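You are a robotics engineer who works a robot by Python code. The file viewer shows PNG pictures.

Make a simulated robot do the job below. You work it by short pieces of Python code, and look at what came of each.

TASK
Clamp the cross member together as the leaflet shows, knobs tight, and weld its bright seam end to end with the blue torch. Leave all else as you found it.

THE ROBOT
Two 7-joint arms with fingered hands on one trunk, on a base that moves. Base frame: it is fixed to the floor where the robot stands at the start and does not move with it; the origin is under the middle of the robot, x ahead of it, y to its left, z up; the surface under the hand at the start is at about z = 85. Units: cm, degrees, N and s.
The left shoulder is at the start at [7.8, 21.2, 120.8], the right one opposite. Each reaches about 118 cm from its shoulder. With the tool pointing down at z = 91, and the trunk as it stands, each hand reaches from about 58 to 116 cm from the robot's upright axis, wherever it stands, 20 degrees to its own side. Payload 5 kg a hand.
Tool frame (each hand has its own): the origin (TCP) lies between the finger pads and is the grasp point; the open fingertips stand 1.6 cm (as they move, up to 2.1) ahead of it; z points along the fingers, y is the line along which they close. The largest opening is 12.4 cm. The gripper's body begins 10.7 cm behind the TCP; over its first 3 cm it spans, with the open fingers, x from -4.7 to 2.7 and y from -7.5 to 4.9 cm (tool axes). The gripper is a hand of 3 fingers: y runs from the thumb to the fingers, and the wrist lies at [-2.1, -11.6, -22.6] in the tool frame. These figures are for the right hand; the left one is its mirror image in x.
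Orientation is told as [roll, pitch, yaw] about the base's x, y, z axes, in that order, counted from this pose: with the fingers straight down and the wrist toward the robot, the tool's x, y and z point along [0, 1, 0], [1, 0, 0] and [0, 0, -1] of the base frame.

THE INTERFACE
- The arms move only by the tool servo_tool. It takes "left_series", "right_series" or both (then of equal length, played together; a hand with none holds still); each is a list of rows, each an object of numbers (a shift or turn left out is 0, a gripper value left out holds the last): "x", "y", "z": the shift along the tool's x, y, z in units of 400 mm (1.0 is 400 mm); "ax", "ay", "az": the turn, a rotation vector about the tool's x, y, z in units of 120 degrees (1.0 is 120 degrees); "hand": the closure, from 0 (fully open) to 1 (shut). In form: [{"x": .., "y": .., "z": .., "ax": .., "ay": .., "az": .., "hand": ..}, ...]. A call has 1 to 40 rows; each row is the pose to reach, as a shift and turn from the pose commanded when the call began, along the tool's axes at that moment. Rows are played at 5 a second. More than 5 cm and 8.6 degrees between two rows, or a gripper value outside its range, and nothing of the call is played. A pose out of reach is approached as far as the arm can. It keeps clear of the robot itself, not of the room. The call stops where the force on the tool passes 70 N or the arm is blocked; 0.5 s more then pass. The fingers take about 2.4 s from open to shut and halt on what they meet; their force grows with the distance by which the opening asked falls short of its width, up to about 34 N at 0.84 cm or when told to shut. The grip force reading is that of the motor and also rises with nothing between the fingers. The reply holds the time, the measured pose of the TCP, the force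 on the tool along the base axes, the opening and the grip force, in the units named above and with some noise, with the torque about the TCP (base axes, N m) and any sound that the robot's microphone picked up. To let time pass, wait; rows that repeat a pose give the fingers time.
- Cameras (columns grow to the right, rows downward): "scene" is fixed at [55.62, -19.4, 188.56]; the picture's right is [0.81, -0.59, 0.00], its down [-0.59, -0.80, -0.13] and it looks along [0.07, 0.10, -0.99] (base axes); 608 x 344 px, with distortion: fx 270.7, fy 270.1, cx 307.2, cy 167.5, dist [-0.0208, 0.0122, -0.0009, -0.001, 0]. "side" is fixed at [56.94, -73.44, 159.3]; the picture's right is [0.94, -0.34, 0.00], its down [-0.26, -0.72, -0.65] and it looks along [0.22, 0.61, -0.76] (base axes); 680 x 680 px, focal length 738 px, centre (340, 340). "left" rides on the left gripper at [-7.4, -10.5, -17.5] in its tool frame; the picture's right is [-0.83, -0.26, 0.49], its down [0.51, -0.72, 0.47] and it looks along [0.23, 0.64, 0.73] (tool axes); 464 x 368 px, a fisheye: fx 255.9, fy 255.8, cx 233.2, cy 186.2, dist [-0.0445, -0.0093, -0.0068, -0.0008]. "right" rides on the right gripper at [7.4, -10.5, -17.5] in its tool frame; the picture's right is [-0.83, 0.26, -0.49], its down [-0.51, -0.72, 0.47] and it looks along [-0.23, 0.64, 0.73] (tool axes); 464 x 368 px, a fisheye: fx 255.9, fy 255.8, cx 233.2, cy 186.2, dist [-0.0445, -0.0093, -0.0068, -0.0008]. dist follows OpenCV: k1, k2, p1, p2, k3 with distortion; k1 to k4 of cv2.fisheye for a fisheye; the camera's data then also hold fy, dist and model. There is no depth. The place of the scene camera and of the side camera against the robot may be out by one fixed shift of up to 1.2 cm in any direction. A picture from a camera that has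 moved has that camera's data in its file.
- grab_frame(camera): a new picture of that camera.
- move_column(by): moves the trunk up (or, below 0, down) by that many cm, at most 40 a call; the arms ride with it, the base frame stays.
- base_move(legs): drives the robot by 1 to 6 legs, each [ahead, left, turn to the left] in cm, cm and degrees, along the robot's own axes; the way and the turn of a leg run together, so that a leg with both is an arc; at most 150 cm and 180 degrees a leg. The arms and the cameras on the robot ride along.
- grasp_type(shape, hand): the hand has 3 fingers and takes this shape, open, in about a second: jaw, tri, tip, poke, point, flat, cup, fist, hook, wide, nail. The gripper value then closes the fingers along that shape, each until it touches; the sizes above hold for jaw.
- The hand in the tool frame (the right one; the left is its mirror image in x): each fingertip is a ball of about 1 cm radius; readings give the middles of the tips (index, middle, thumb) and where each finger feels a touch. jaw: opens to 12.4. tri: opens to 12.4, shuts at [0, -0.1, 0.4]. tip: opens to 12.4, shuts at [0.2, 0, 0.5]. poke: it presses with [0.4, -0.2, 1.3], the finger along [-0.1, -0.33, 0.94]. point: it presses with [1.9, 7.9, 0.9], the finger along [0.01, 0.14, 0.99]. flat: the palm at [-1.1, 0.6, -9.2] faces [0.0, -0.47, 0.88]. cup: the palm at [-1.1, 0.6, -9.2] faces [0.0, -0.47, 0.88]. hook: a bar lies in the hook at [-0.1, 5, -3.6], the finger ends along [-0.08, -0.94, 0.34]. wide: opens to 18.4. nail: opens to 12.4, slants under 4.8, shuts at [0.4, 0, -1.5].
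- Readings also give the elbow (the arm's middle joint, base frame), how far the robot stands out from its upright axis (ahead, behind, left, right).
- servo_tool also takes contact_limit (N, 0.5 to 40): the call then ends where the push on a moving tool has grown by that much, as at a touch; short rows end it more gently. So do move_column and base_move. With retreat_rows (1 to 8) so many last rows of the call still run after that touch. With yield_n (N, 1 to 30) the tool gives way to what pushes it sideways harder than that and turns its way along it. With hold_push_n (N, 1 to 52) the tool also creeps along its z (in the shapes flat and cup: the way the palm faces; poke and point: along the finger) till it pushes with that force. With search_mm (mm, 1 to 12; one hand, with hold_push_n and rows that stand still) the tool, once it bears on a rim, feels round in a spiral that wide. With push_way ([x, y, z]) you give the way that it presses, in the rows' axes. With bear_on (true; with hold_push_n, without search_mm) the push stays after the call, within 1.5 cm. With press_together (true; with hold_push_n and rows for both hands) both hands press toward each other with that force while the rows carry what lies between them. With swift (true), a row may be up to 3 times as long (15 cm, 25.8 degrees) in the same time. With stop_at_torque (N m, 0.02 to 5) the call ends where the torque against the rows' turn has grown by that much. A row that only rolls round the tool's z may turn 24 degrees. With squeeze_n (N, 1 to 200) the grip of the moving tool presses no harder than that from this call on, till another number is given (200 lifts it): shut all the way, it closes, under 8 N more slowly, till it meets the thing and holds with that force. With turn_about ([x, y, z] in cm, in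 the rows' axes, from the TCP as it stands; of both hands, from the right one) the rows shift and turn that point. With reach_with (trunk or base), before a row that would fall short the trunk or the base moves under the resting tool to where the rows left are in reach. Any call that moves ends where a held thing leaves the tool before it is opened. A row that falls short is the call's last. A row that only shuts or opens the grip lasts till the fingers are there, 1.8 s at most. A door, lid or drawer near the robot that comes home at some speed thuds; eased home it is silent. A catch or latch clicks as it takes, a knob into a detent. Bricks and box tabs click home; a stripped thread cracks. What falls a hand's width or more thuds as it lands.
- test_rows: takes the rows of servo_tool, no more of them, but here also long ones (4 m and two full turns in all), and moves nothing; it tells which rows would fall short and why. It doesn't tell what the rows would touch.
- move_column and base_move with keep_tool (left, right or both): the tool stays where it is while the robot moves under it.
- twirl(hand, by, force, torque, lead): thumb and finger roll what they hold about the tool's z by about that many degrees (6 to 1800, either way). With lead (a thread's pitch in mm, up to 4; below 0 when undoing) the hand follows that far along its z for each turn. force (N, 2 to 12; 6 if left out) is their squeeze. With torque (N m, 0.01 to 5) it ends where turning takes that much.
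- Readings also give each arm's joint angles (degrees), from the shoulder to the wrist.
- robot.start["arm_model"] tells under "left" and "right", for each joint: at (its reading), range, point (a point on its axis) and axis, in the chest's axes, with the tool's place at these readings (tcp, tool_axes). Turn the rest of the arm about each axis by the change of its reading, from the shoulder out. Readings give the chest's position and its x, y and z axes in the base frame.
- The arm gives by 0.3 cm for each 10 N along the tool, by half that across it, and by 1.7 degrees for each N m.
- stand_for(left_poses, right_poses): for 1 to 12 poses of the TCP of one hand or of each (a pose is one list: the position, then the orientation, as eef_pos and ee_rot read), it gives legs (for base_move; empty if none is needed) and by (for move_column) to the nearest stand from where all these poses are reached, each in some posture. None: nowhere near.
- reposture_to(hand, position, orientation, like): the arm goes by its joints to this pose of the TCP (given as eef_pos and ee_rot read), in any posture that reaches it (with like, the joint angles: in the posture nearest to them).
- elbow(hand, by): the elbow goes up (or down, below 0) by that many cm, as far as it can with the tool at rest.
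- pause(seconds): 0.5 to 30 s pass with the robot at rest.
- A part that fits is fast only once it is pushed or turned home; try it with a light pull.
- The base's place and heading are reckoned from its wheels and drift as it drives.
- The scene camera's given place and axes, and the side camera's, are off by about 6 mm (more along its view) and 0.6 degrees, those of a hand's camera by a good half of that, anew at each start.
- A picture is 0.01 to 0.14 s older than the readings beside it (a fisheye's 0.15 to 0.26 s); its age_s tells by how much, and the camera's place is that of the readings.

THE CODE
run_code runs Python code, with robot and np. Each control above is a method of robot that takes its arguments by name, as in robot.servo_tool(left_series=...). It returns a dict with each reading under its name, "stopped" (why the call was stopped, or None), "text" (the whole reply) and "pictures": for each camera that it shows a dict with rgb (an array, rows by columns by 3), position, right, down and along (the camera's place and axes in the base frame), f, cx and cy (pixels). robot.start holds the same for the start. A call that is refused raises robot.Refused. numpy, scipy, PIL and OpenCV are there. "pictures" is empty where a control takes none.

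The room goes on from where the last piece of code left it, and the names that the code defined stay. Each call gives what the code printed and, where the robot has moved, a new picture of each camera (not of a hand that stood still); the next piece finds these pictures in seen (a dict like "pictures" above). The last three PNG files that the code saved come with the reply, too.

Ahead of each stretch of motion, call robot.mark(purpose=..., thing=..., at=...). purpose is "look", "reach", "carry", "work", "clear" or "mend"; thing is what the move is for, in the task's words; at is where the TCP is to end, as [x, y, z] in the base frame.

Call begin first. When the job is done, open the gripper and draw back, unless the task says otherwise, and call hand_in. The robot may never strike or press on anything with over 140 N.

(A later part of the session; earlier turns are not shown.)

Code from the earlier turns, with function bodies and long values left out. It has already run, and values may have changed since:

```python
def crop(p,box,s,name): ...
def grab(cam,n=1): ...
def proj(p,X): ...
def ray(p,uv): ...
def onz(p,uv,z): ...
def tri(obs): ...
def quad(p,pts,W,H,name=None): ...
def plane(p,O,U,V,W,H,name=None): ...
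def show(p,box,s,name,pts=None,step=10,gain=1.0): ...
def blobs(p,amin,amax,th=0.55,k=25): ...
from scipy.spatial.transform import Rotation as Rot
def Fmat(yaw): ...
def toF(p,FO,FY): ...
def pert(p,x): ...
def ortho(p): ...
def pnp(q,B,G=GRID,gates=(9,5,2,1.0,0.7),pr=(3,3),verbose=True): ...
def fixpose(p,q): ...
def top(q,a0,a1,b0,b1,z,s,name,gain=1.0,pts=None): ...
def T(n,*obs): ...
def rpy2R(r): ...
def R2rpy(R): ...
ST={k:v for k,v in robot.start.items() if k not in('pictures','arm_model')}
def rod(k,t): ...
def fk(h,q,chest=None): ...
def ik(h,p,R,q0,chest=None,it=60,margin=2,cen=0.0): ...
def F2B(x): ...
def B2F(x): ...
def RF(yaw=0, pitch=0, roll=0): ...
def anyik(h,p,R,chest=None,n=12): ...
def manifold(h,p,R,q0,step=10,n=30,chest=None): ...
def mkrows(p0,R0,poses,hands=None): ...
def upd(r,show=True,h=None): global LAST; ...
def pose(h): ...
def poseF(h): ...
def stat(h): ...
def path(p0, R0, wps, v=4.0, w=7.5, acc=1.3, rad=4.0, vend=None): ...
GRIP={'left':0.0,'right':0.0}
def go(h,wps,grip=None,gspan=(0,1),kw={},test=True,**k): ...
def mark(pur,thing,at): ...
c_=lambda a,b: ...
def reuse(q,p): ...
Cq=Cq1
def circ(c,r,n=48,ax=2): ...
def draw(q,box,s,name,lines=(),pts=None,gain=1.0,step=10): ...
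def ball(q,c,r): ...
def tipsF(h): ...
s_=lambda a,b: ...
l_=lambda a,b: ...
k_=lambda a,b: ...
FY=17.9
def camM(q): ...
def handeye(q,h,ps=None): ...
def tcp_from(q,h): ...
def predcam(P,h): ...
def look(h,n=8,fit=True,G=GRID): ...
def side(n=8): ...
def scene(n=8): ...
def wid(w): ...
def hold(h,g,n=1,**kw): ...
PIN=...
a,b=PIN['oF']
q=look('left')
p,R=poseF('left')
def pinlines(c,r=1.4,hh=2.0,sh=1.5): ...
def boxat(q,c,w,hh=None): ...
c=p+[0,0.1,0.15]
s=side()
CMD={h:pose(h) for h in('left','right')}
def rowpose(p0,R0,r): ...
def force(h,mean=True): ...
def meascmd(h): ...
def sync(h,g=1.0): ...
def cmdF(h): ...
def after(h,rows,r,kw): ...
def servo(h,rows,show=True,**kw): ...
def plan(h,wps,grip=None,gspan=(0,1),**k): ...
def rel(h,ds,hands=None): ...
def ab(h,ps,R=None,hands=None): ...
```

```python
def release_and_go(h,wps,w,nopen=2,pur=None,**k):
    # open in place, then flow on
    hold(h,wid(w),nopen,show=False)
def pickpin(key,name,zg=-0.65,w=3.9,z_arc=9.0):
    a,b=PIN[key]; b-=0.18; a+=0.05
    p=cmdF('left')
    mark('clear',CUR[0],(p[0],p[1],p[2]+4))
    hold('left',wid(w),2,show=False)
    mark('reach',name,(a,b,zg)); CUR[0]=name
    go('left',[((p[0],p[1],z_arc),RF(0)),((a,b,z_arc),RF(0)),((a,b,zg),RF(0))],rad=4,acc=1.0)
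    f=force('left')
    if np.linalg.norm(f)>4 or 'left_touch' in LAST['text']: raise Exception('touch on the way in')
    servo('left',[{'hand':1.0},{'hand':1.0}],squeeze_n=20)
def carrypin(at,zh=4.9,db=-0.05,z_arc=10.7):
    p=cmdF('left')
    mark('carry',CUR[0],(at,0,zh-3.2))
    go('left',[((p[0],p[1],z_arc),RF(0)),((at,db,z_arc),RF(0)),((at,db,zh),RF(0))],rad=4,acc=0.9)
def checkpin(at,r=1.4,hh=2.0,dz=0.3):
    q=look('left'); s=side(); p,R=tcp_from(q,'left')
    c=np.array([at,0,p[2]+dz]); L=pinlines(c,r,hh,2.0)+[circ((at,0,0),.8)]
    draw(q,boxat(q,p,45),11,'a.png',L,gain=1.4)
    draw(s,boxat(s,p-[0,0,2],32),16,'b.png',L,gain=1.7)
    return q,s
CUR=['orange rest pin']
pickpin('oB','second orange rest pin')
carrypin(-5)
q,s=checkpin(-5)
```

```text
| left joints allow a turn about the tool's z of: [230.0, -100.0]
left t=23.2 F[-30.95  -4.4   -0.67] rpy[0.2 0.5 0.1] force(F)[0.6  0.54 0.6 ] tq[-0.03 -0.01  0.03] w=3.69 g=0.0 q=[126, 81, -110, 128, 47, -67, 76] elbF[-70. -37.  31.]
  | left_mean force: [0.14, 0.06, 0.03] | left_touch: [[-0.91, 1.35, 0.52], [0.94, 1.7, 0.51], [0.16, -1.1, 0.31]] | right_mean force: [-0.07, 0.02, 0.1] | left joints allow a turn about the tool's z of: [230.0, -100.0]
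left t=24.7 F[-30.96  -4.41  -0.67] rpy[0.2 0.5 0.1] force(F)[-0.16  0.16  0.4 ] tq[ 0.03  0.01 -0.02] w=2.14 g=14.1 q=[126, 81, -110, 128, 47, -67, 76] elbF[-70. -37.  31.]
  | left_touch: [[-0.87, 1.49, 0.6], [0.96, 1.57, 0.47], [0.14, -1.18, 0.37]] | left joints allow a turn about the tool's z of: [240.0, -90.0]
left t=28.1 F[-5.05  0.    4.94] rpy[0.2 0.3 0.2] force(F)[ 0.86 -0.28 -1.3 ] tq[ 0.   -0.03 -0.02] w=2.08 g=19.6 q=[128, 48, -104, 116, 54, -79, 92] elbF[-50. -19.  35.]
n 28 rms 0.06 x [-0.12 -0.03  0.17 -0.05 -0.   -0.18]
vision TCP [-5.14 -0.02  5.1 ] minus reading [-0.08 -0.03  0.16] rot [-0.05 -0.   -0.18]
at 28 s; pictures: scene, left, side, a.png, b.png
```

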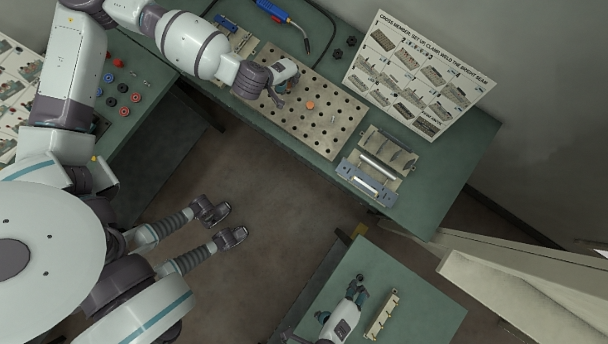

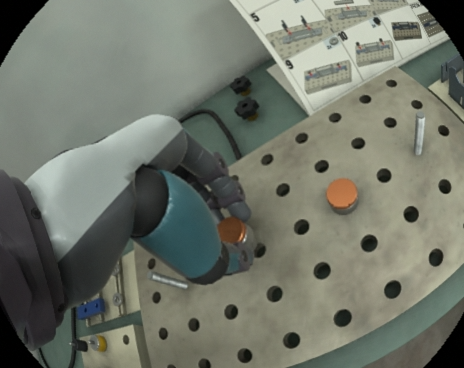

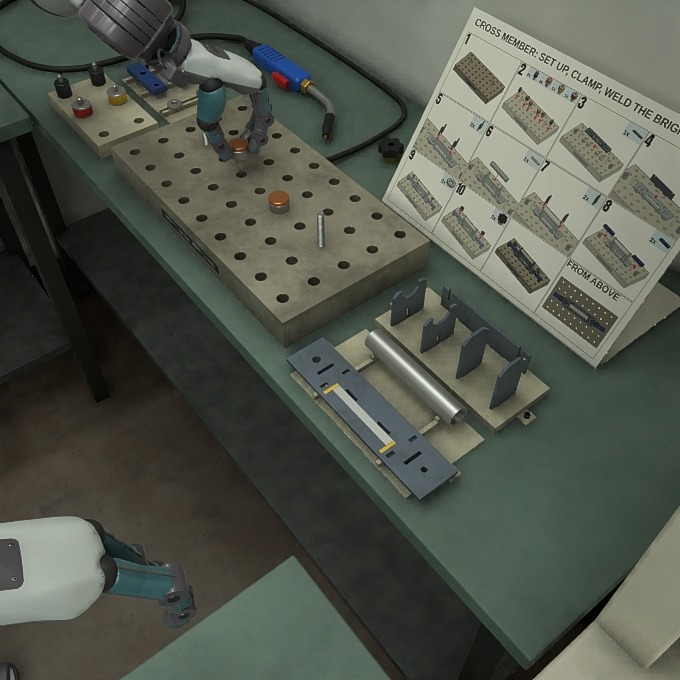

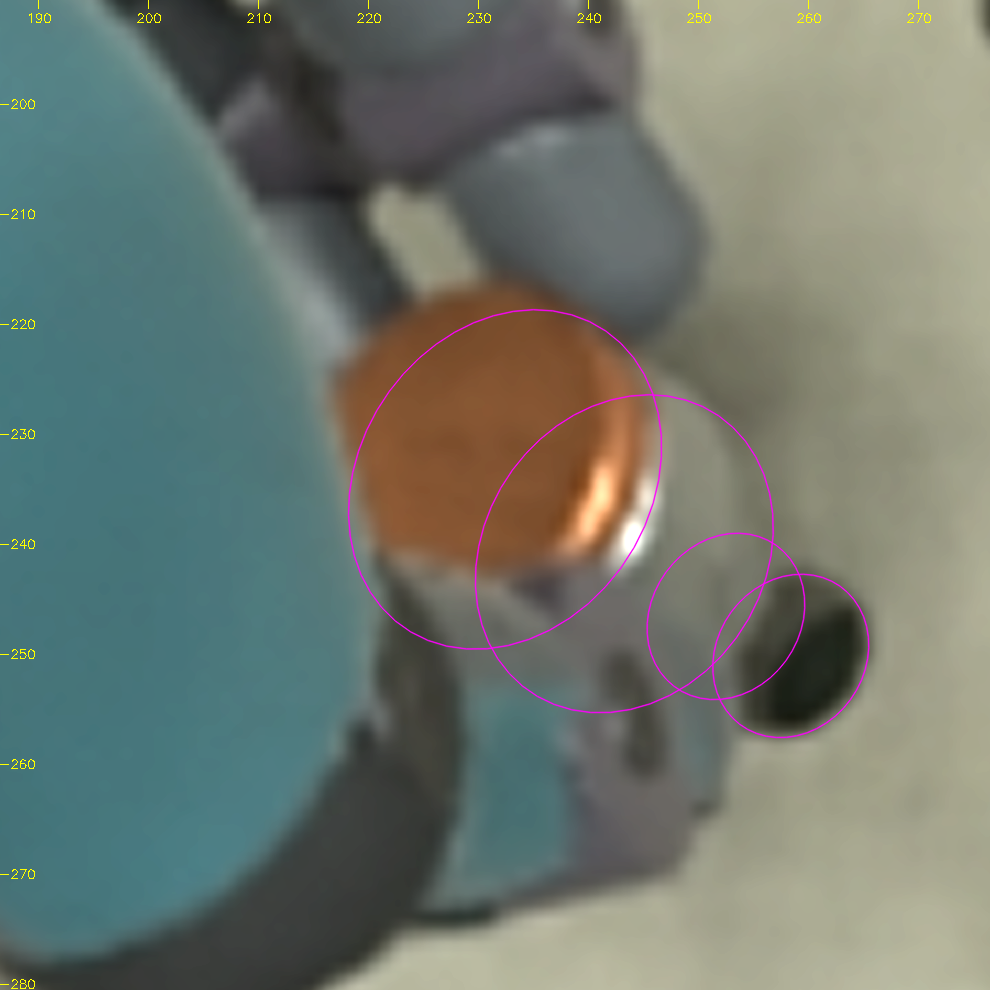

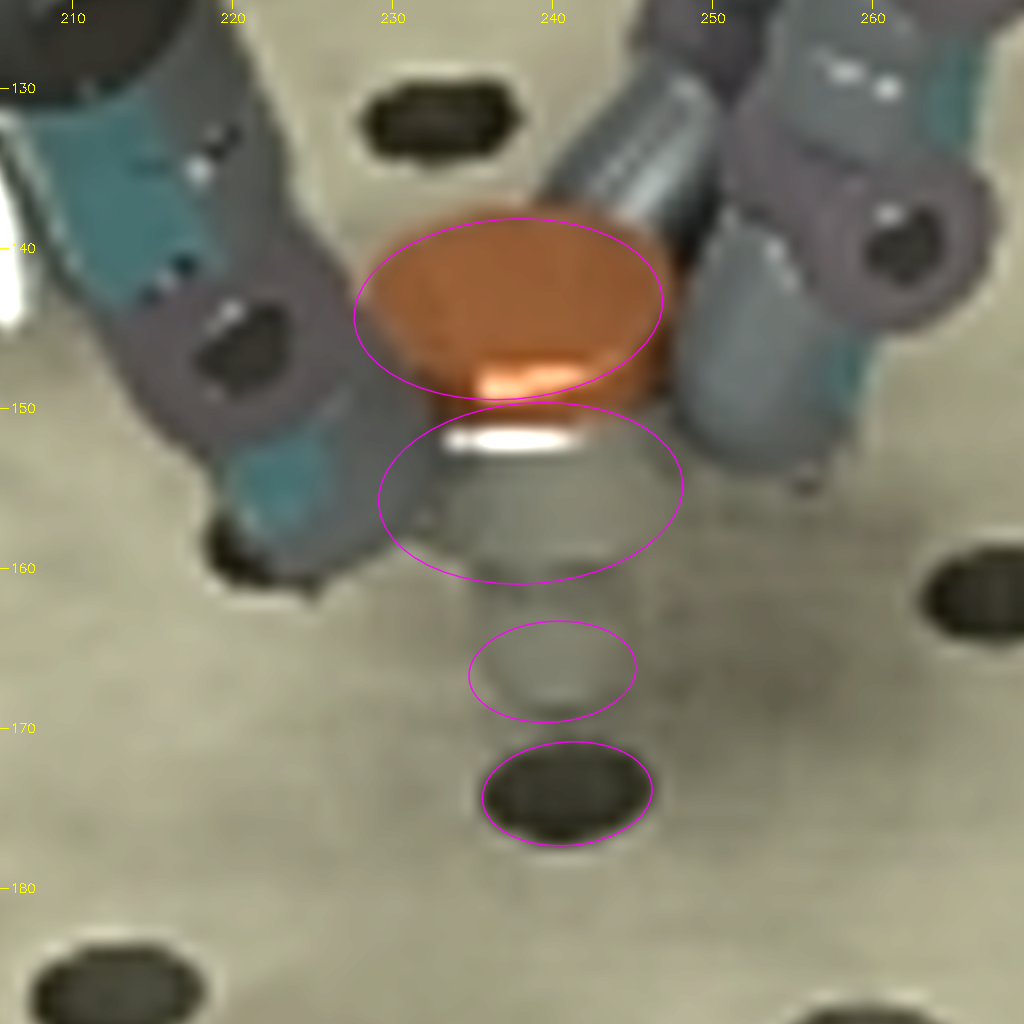

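```python
import re
def after(h,rows,r,kw):
    if any(k in kw for k in('hold_push_n','yield_n','turn_about')):
        Rk=rowpose(*CMD[h],rows[-1])[1]; sync(h,1.0)
        if 'yield_n' not in kw and not r.get('stopped'): CMD[h]=(CMD[h][0],Rk)
    elif r.get('stopped'):
        m=re.search(r'row (\d+)',r['stopped'])
        if m and "on the row's line" in r['stopped'] and 'retreat_rows' not in kw:
            k=int(m.group(1))-1; A=rowpose(*CMD[h],rows[k-1]) if k else CMD[h]; B=rowpose(*CMD[h],rows[k])
            A2=rowpose(*CMD[h],rows[k-2]) if k>1 else CMD[h]
            pm=meascmd(h)[0]; d=B[0]-A[0]; u=(pm-A[0])@d/max(d@d,1e-9)
            CMD[h]=(A[0]+min(u,1)*d,A[1])
        else: sync(h,1.0)
    else:
        CMD[h]=rowpose(*CMD[h],rows[-1])
        d=np.linalg.norm(meascmd(h)[0]-CMD[h][0])
        if np.linalg.norm(force(h))<3: sync(h,0.35 if d<0.4 else 1.0)
        if d>0.3: print('cmd-meas gap',d)
    g=[x['hand'] for x in rows if 'hand' in x]
    if g: GRIP[h]=g[-1]
sync('left',0.7)
def insert(h,da,db,zend,lim=7,step=0.5,R=None):
    p=cmdF(h); n=int(np.ceil((p[2]-zend)/step))
    zs=np.linspace(p[2],zend,n+1)[1:]
    rows=ab(h,[(p[0]+da,p[1]+db,z) for z in zs],R)
    return servo(h,rows,contact_limit=lim)
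print(cmdF('left'))
insert('left',0.12,-0.1,1.1,R=RF(0))
s=side()
draw(s,boxat(s,(-5,0,1),32),14,'b.png',pinlines((-5,0,2))[:2],gain=1.5);
```

```text
[-5.04 -0.01  4.93]
STOPPED: stopped in row 8 (left hand): the force on the tool changed by as much as was asked; the commanded pose now lies on the row's line, as far along as the tool got
  | left_touch: [[-0.84, 1.36, 0.47], [0.92, 1.59, 0.34], [0.14, -1.2, 0.29]] | left joints allow a turn about the tool's z of: [240.0, -90.0] | stopped in row 8 (left hand): the force on the tool changed by as much as was asked; the commanded pose now lies on the row's line, as far along as the tool got
left t=30.4 F[-4.74 -0.19  1.68] rpy[-0.2 -0.1  0.1] force(F)[ 0.7  -0.12 -0.2 ] tq[0.01 0.02 0.01] w=2.17 g=20.7 q=[126, 48, -106, 116, 51, -78, 94] elbF[-50. -19.  33.]
at 30 s; pictures: scene, left, side, b.png
```

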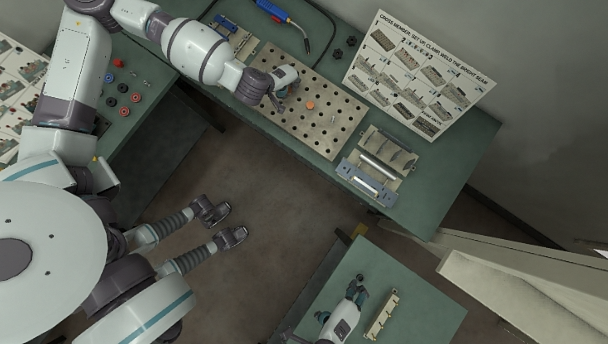

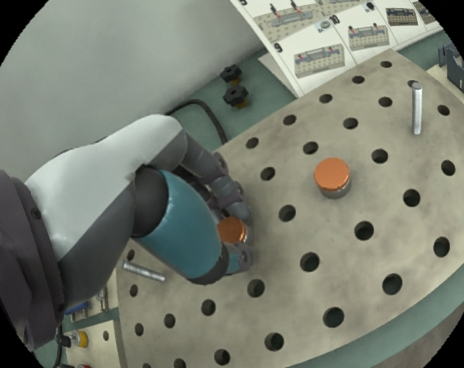

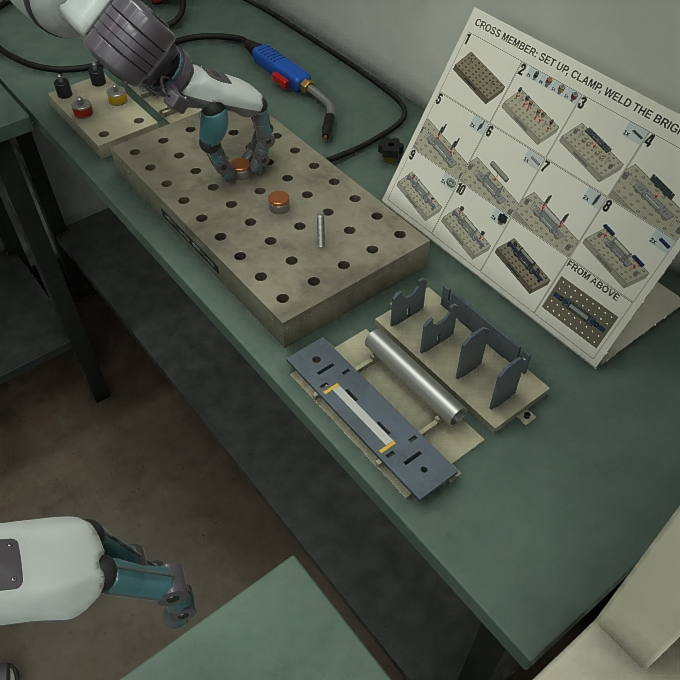

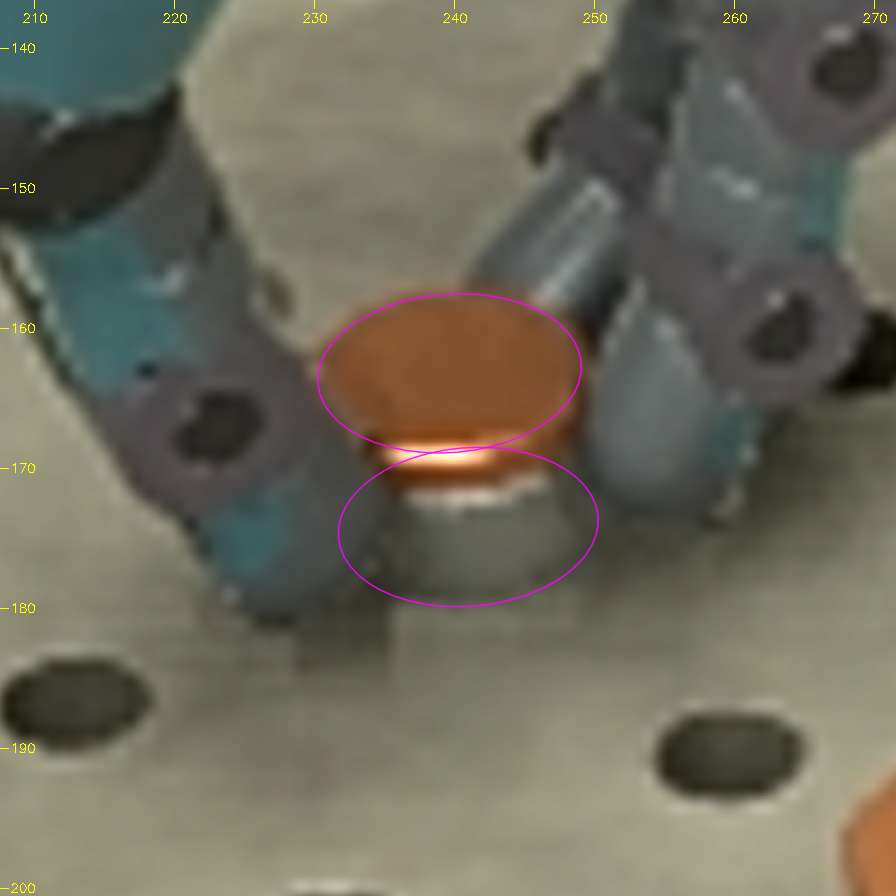

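```python
def pickpin(key,name,zg=-0.65,w=3.8,z_arc=9.0,wo=None):
    a,b=PIN[key]; b-=0.15; a+=0.1
    p=cmdF('left')
    mark('clear',CUR[0],(p[0],p[1],p[2]+4))
    hold('left',wid(wo or w),2,show=False)
    mark('reach',name,(a,b,zg)); CUR[0]=name
    go('left',[((p[0],p[1],z_arc),RF(0)),((a,b,z_arc),RF(0)),((a,b,zg),RF(0))],rad=4,acc=1.0,grip=wid(w))
    f=force('left')
    if np.linalg.norm(f)>4 or 'left_touch' in LAST['text']: raise Exception('touch on the way in')
    servo('left',[{'hand':1.0},{'hand':1.0},{'hand':1.0}],squeeze_n=20)
pickpin('red','red locating pin')
carrypin(-9.9,db=-0.1)
q,s=checkpin(-10)
```

```text
| left_touch: [-, [0.74, 5.15, -0.1], -] | left joints allow a turn about the tool's z of: [230.0, -100.0]
left t=35.7 F[-38.41 -10.63  -0.71] rpy[ 0.1 -0.3  0. ] force(F)[-1.69 -1.66  2.4 ] tq[0.08 0.02 0.04] w=3.93 g=0.1 q=[126, 96, -110, 135, 46, -64, 68] elbF[-75. -49.  29.]
Traceback (most recent call last):
  File "code22", line 12, in <module>
    pickpin('red','red locating pin')
    ~~~~~~~^^^^^^^^^^^^^^^^^^^^^^^^^^
  File "code22", line 10, in pickpin
    if np.linalg.norm(f)>4 or 'left_touch' in LAST['text']: raise Exception('touch on the way in')
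                                                            ^^^^^^^^^^^^^^^^^^^^^^^^^^^^^^^^^^^^^^
Exception: touch on the way in
at 36 s; pictures: scene, left, side
```

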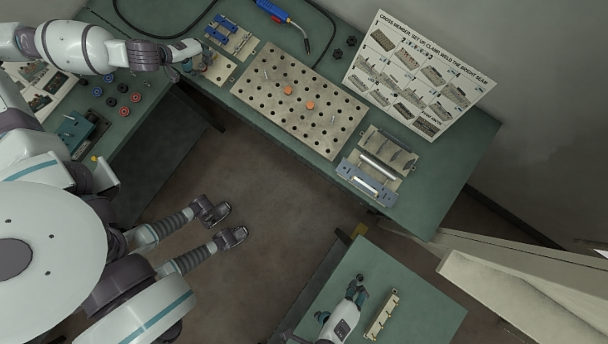

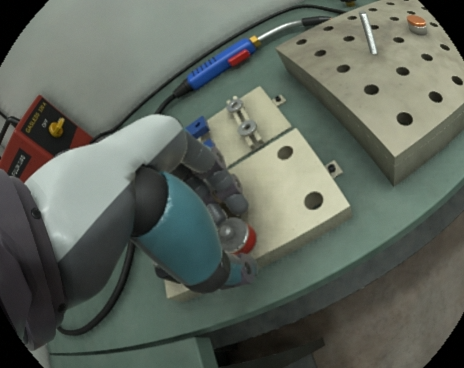

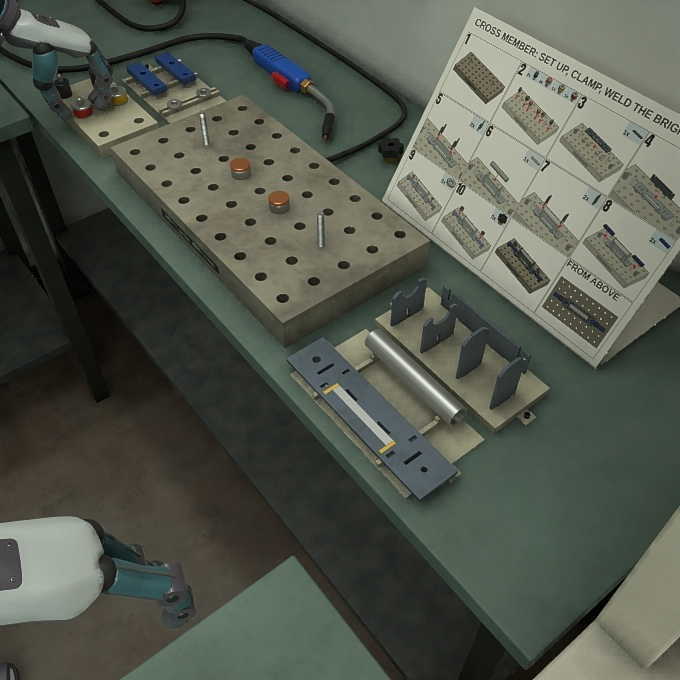

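```python
servo('left',[{'hand':1.0},{'hand':1.0},{'hand':1.0}],squeeze_n=20)
q=look('left'); Lred=q
show(q,(0,80,120,200),9,'c.png',gain=1.4)
carrypin(-9.9,db=-0.1)
q,s=checkpin(-10)
print(onz(Cq,(79,78.5),-5),onz(Cq,(5,163),-5),[onz(Cq,(0,33),z) for z in (0,10,20)])
```

```text
| left_mean force: [-0.31, 0.03, 0.53] | left_touch: [[-0.75, 1.29, 0.44], [0.91, 1.49, 0.51], [0.05, -1.5, 0.26]] | right_mean force: [0.01, -0.01, -0.09] | left joints allow a turn about the tool's z of: [230.0, -100.0]
left t=37.2 F[-38.42 -10.69  -0.67] rpy[ 0.  -0.1 -0.1] force(F)[-0.01  0.63  0.3 ] tq[-0.    0.02  0.  ] w=2.3 g=14.2 q=[126, 96, -110, 135, 46, -64, 68] elbF[-75. -49.  29.]
n 17 rms 0.07 x [-0.04  0.05 -0.11  0.08 -0.01  0.04]
vision TCP [-38.46 -10.62  -0.77] minus reading [-0.05  0.07 -0.1 ] rot [ 0.08 -0.01  0.04]
  | left_touch: [[-0.84, 1.29, 0.4], [0.92, 1.51, 0.54], [0.12, -1.5, 0.28]] | left joints allow a turn about the tool's z of: [240.0, -90.0]
left t=40.9 F[-9.96  0.01  4.82] rpy[ 0.   0.  -0.1] force(F)[-0.13 -0.06 -1.6 ] tq[ 0.02 -0.01 -0.02] w=2.33 g=20.4 q=[128, 54, -104, 118, 53, -78, 89] elbF[-54. -22.  34.]
n 26 rms 0.07 x [ 0.11 -0.07 -0.03 -0.02  0.04  0.04]
vision TCP [-9.87 -0.07  4.79] minus reading [ 0.09 -0.08 -0.03] rot [-0.02  0.04  0.04]
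[-78.19 -42.01  -5.  ] [-78.56 -84.2   -5.  ] [array([-109.68,  -44.77,    0.  ]), array([-95.94, -43.21,  10.  ]), array([-82.2 , -41.64,  20.  ])]
at 41 s; pictures: scene, left, side, c.png, a.png, b.png
```

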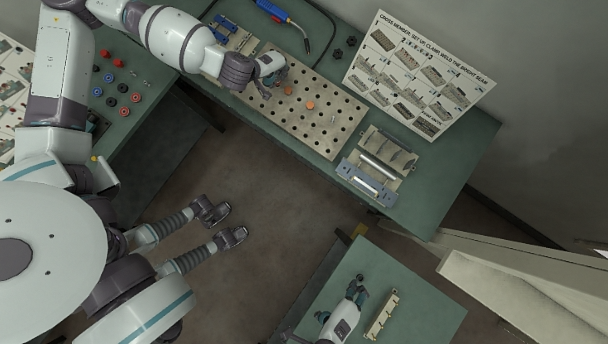

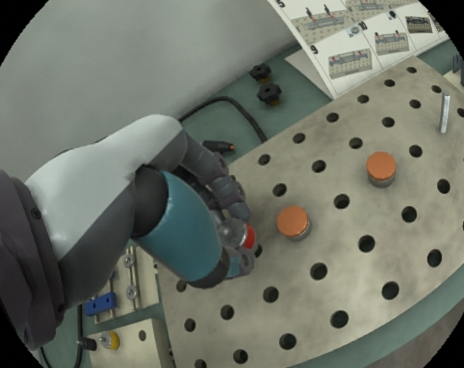

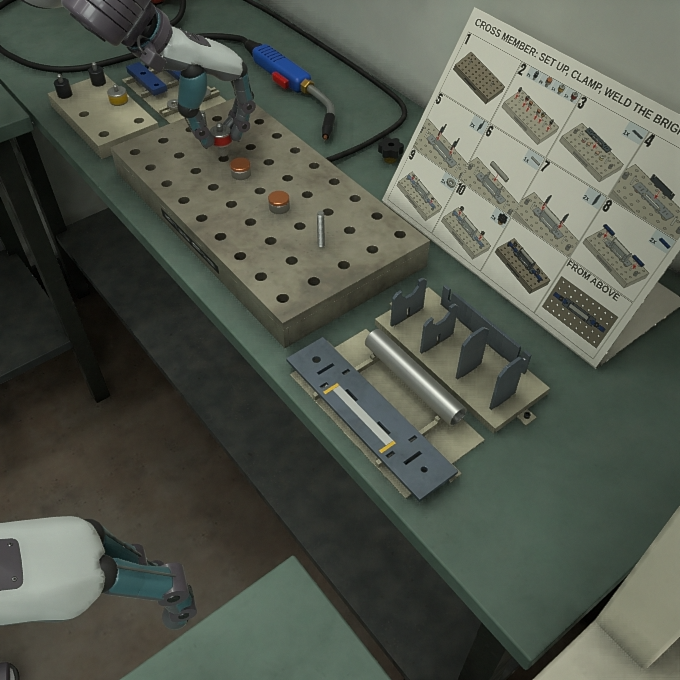

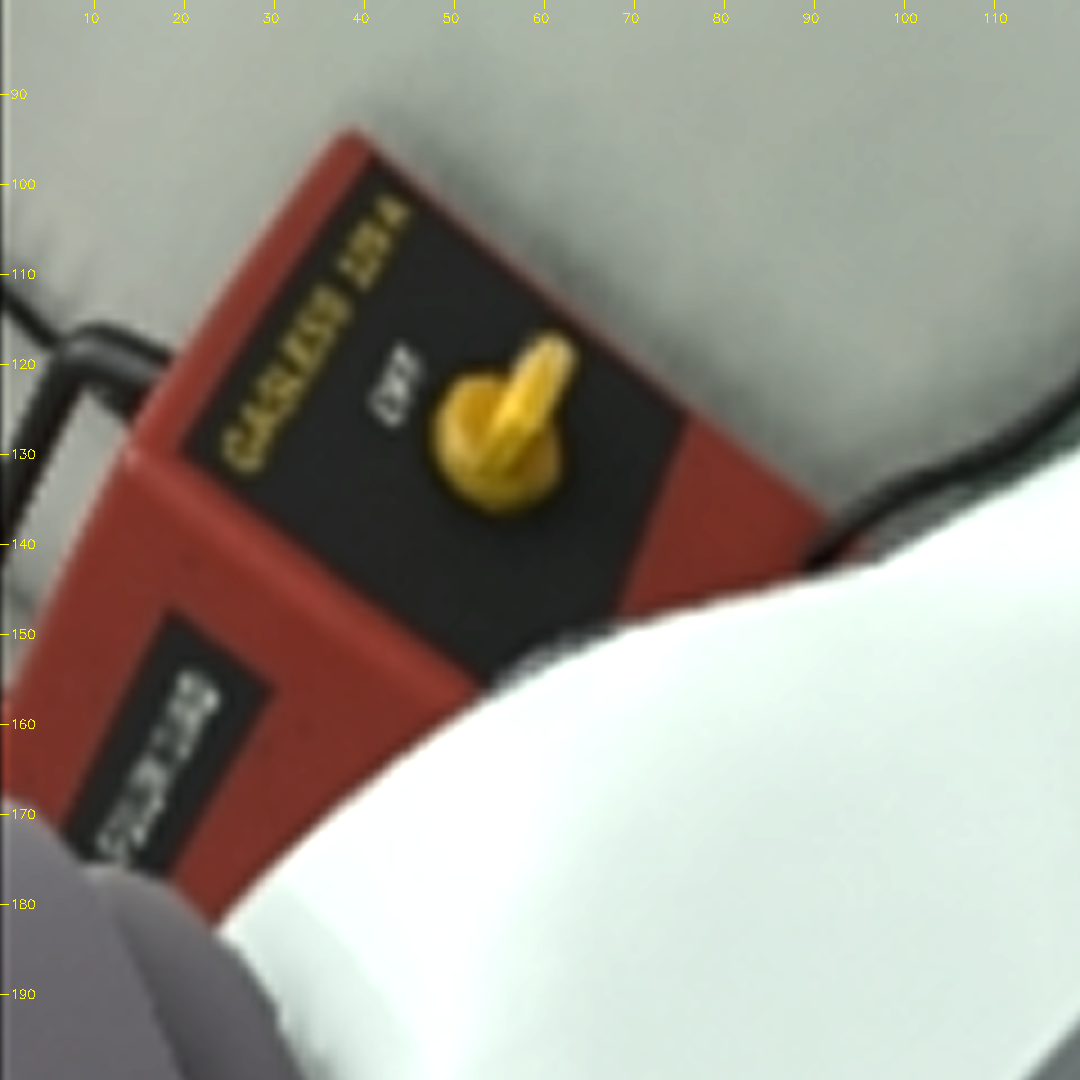

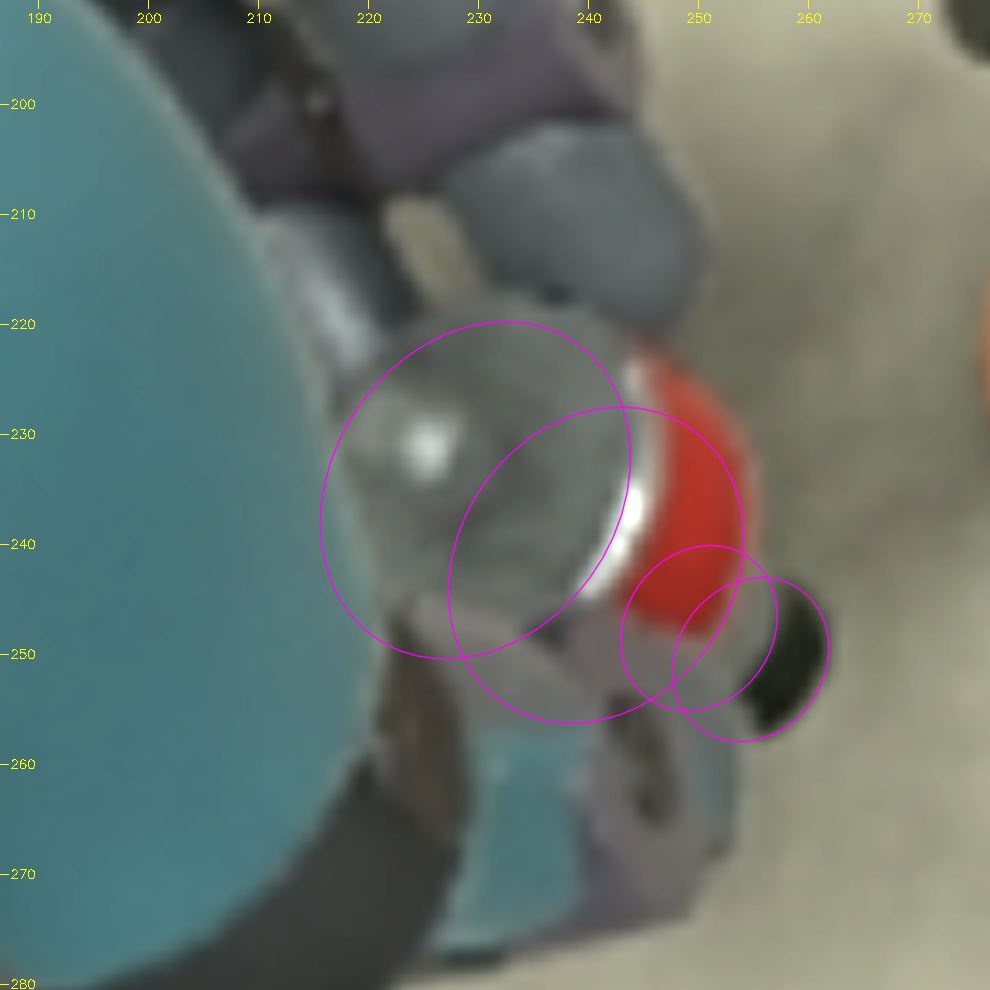

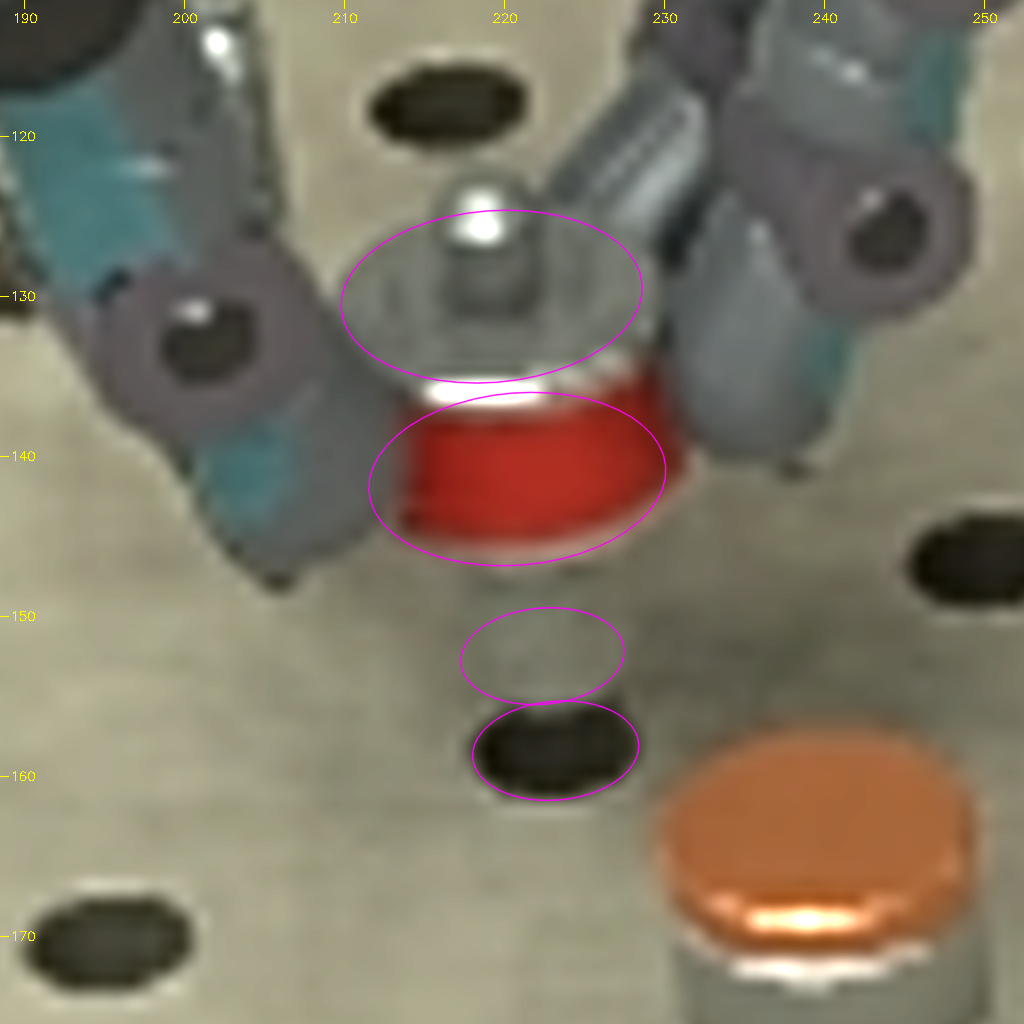

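```python
r=insert('left',0.0,-0.17,1.1,R=RF(0))
assert poseF('left')[0][2]<1.95
pickpin('yel','yellow locating pin')
carrypin(10.08,db=-0.2)
q,s=checkpin(10)
```

```text
STOPPED: stopped in row 5 (left hand): the force on the tool changed by as much as was asked; the commanded pose now lies on the row's line, as far along as the tool got
  | left_touch: [[-0.78, 1.34, 0.37], [0.91, 1.43, 0.37], [0.08, -1.47, 0.28]] | left joints allow a turn about the tool's z of: [240.0, -90.0] | stopped in row 5 (left hand): the force on the tool changed by as much as was asked; the commanded pose now lies on the row's line, as far along as the tool got
left t=42.3 F[-9.8  -0.15  3.79] rpy[ 0.  -0.1 -0.1] force(F)[-0.83  0.69 -1.2 ] tq[-0.01  0.    0.02] w=2.41 g=20.0 q=[127, 54, -104, 119, 52, -78, 90] elbF[-54. -21.  34.]
Traceback (most recent call last):
  File "code24", line 3, in <module>
    assert poseF('left')[0][2]<1.95
           ^^^^^^^^^^^^^^^^^^^^^^^^
AssertionError
at 42 s; pictures: scene, left, side
```

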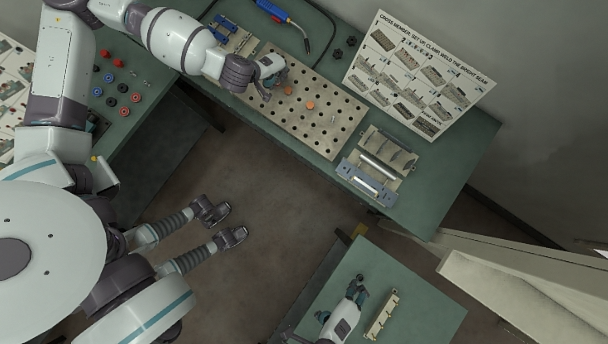

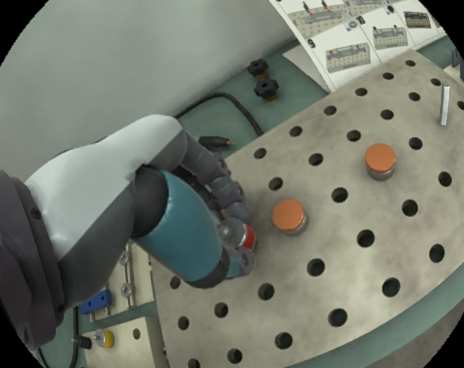

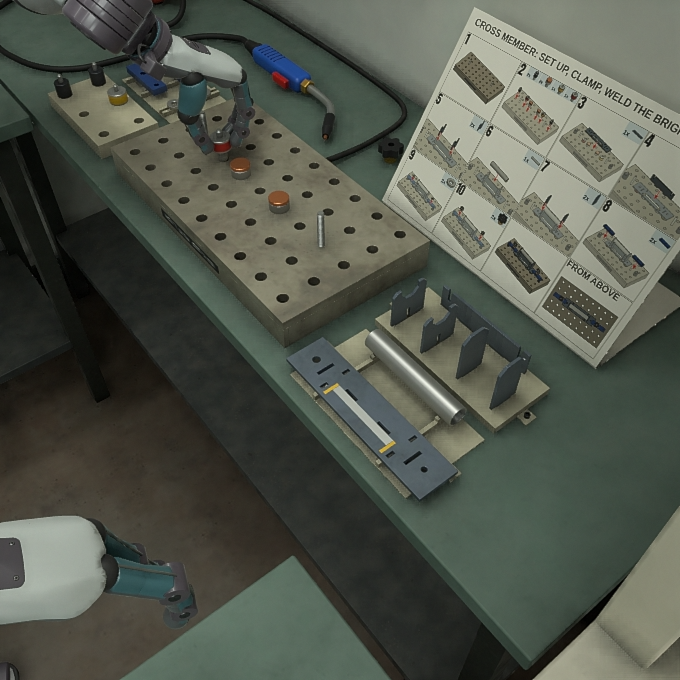

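```python
print(cmdF('left'))
q,s=checkpin(-10,dz=0.25)
```

```text
[-9.92 -0.23  3.79]
n 27 rms 0.08 x [-0.12 -0.05 -0.1  -0.1  -0.02  0.  ]
vision TCP [-9.92 -0.22  3.67] minus reading [-0.12 -0.08 -0.12] rot [-0.1  -0.02  0.  ]
at 42 s; pictures: a.png, b.png
```

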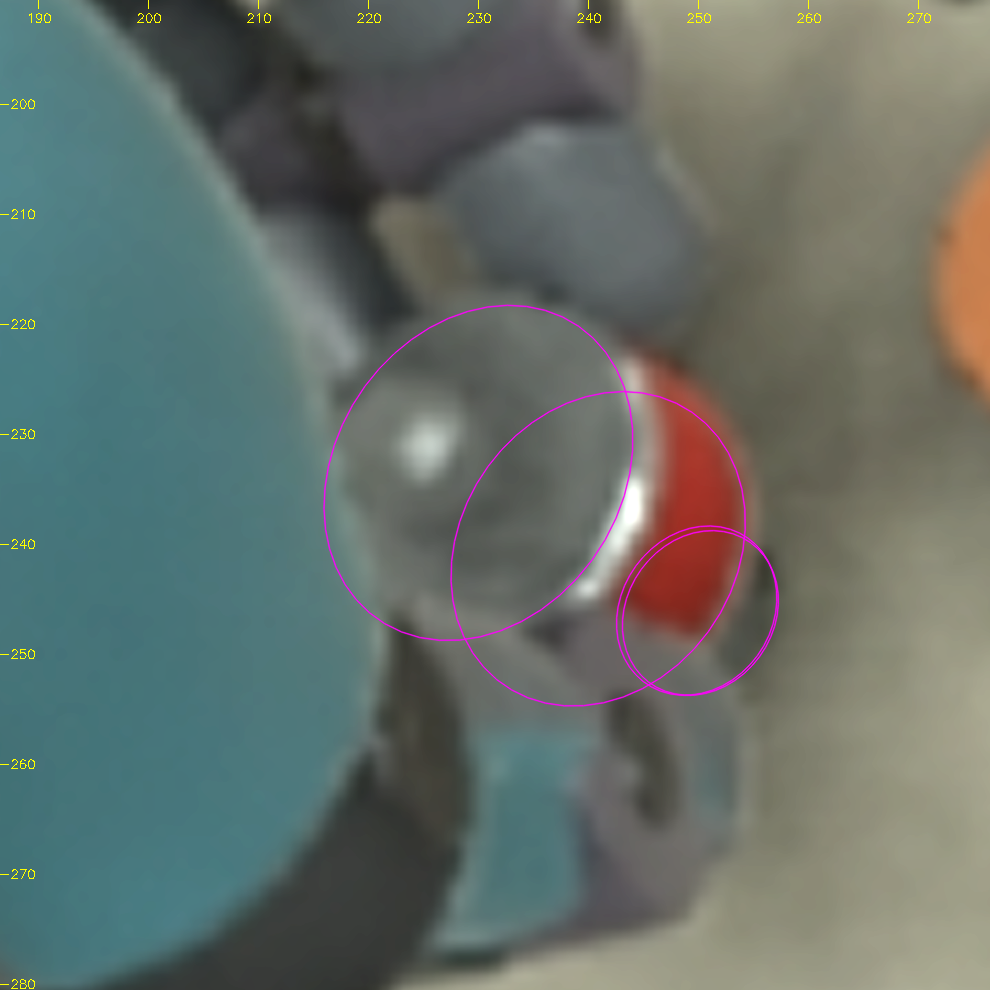

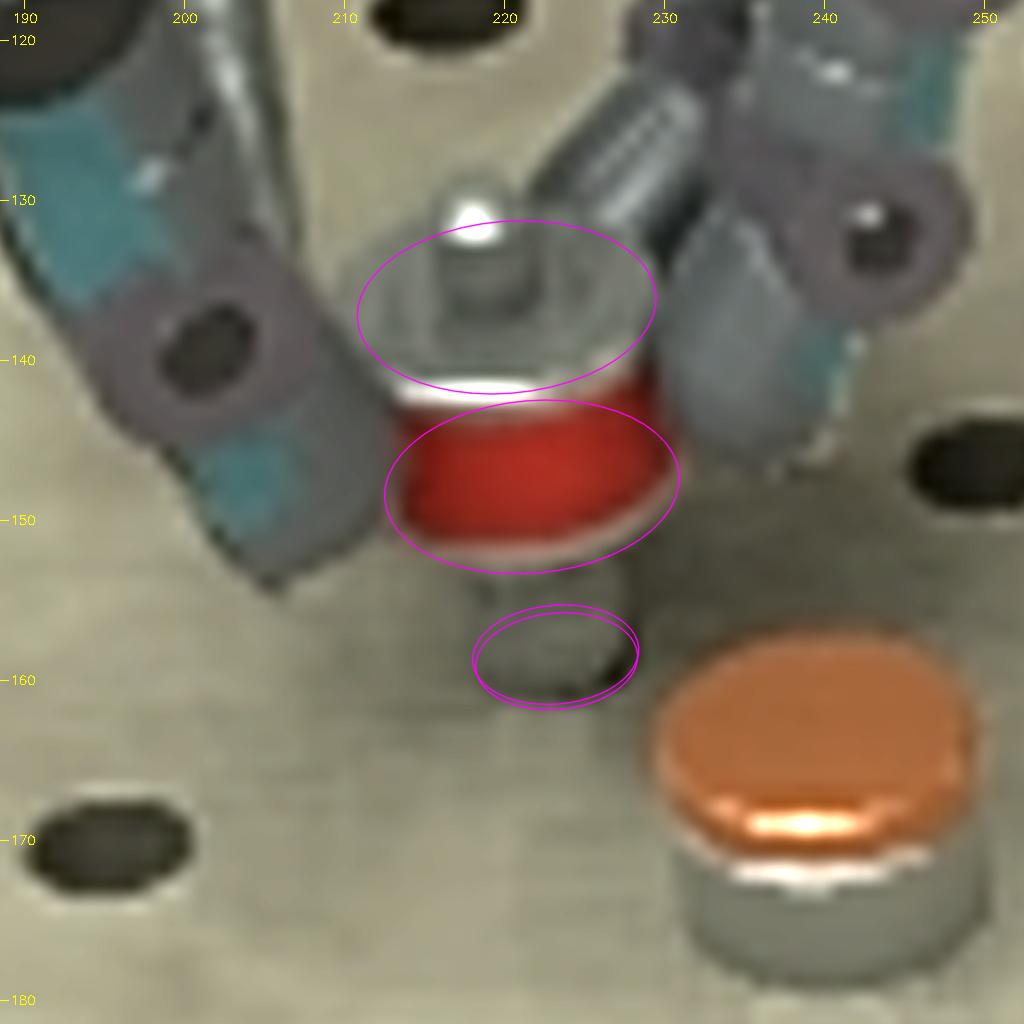

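```python
p=cmdF('left')
servo('left',ab('left',[(p[0]+.16,p[1]+.03,z) for z in (3.8,3.5,3.1,2.6,2.1,1.7,1.4,1.1)],RF(0)),contact_limit=9)
```

```text
STOPPED: stopped in row 8 (left hand): the force on the tool changed by as much as was asked; the commanded pose now lies on the row's line, as far along as the tool got
  | left_touch: [[-0.83, 1.31, 0.5], [0.83, 1.46, 0.42], [0.22, -1.46, 0.3]] | left joints allow a turn about the tool's z of: [240.0, -90.0] | stopped in row 8 (left hand): the force on the tool changed by as much as was asked; the commanded pose now lies on the row's line, as far along as the tool got
left t=44.8 F[-9.75 -0.1   1.7 ] rpy[ 0.  -0.1 -0.1] force(F)[-2.23  1.88  0.8 ] tq[ 0.03 -0.02  0.  ] w=2.41 g=20.0 q=[124, 54, -105, 118, 50, -77, 90] elbF[-55. -21.  33.]
at 45 s; pictures: scene, left, side
```

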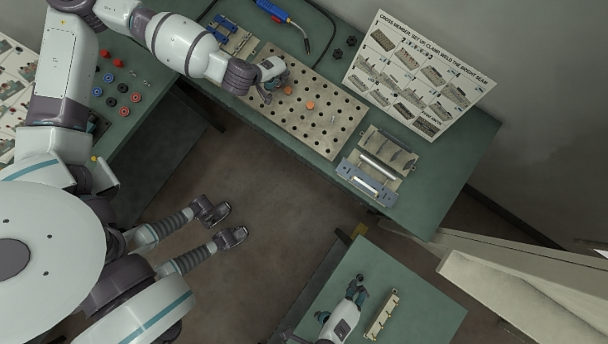

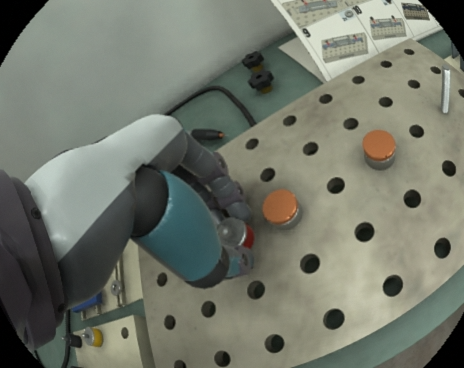

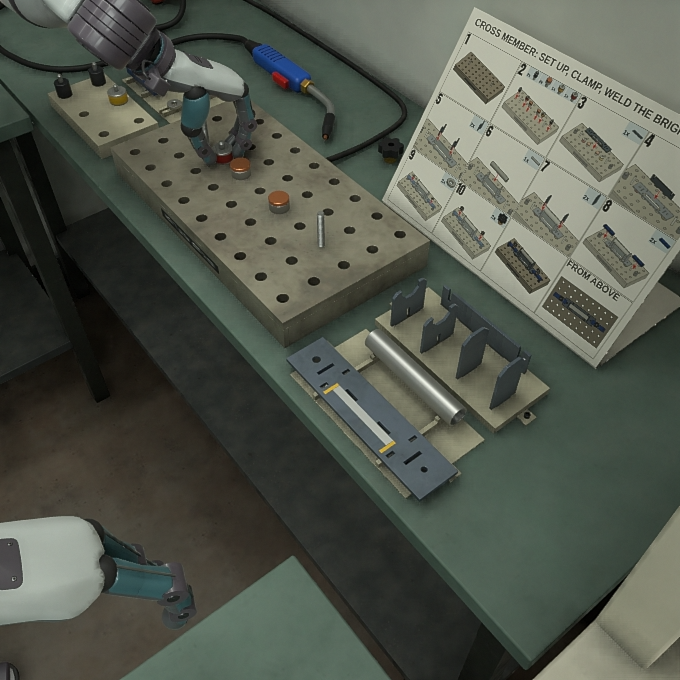

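```python
pickpin('yel','yellow locating pin')
carrypin(10.17,db=-0.15)
q,s=checkpin(10)
```

```text
| left_touch: [-, -, [-0.37, -3.34, 1.6]] | left joints allow a turn about the tool's z of: [220.0, -110.0]
left t=50.0 F[-38.13  -4.02  -0.8 ] rpy[ 0.   0.  -0.2] force(F)[-0.22 -0.67  5.1 ] tq[-0.16 -0.01  0.  ] w=3.78 g=0.1 q=[121, 90, -104, 125, 49, -61, 66] elbF[-74. -44.  30.]
cmd-meas gap 0.3866985570158193
Traceback (most recent call last):
  File "code27", line 2, in <module>
    pickpin('yel','yellow locating pin')
    ~~~~~~~^^^^^^^^^^^^^^^^^^^^^^^^^^^^^
  File "code22", line 10, in pickpin
    if np.linalg.norm(f)>4 or 'left_touch' in LAST['text']: raise Exception('touch on the way in')
                                                            ^^^^^^^^^^^^^^^^^^^^^^^^^^^^^^^^^^^^^^
Exception: touch on the way in
at 50 s; pictures: scene, left, side
```

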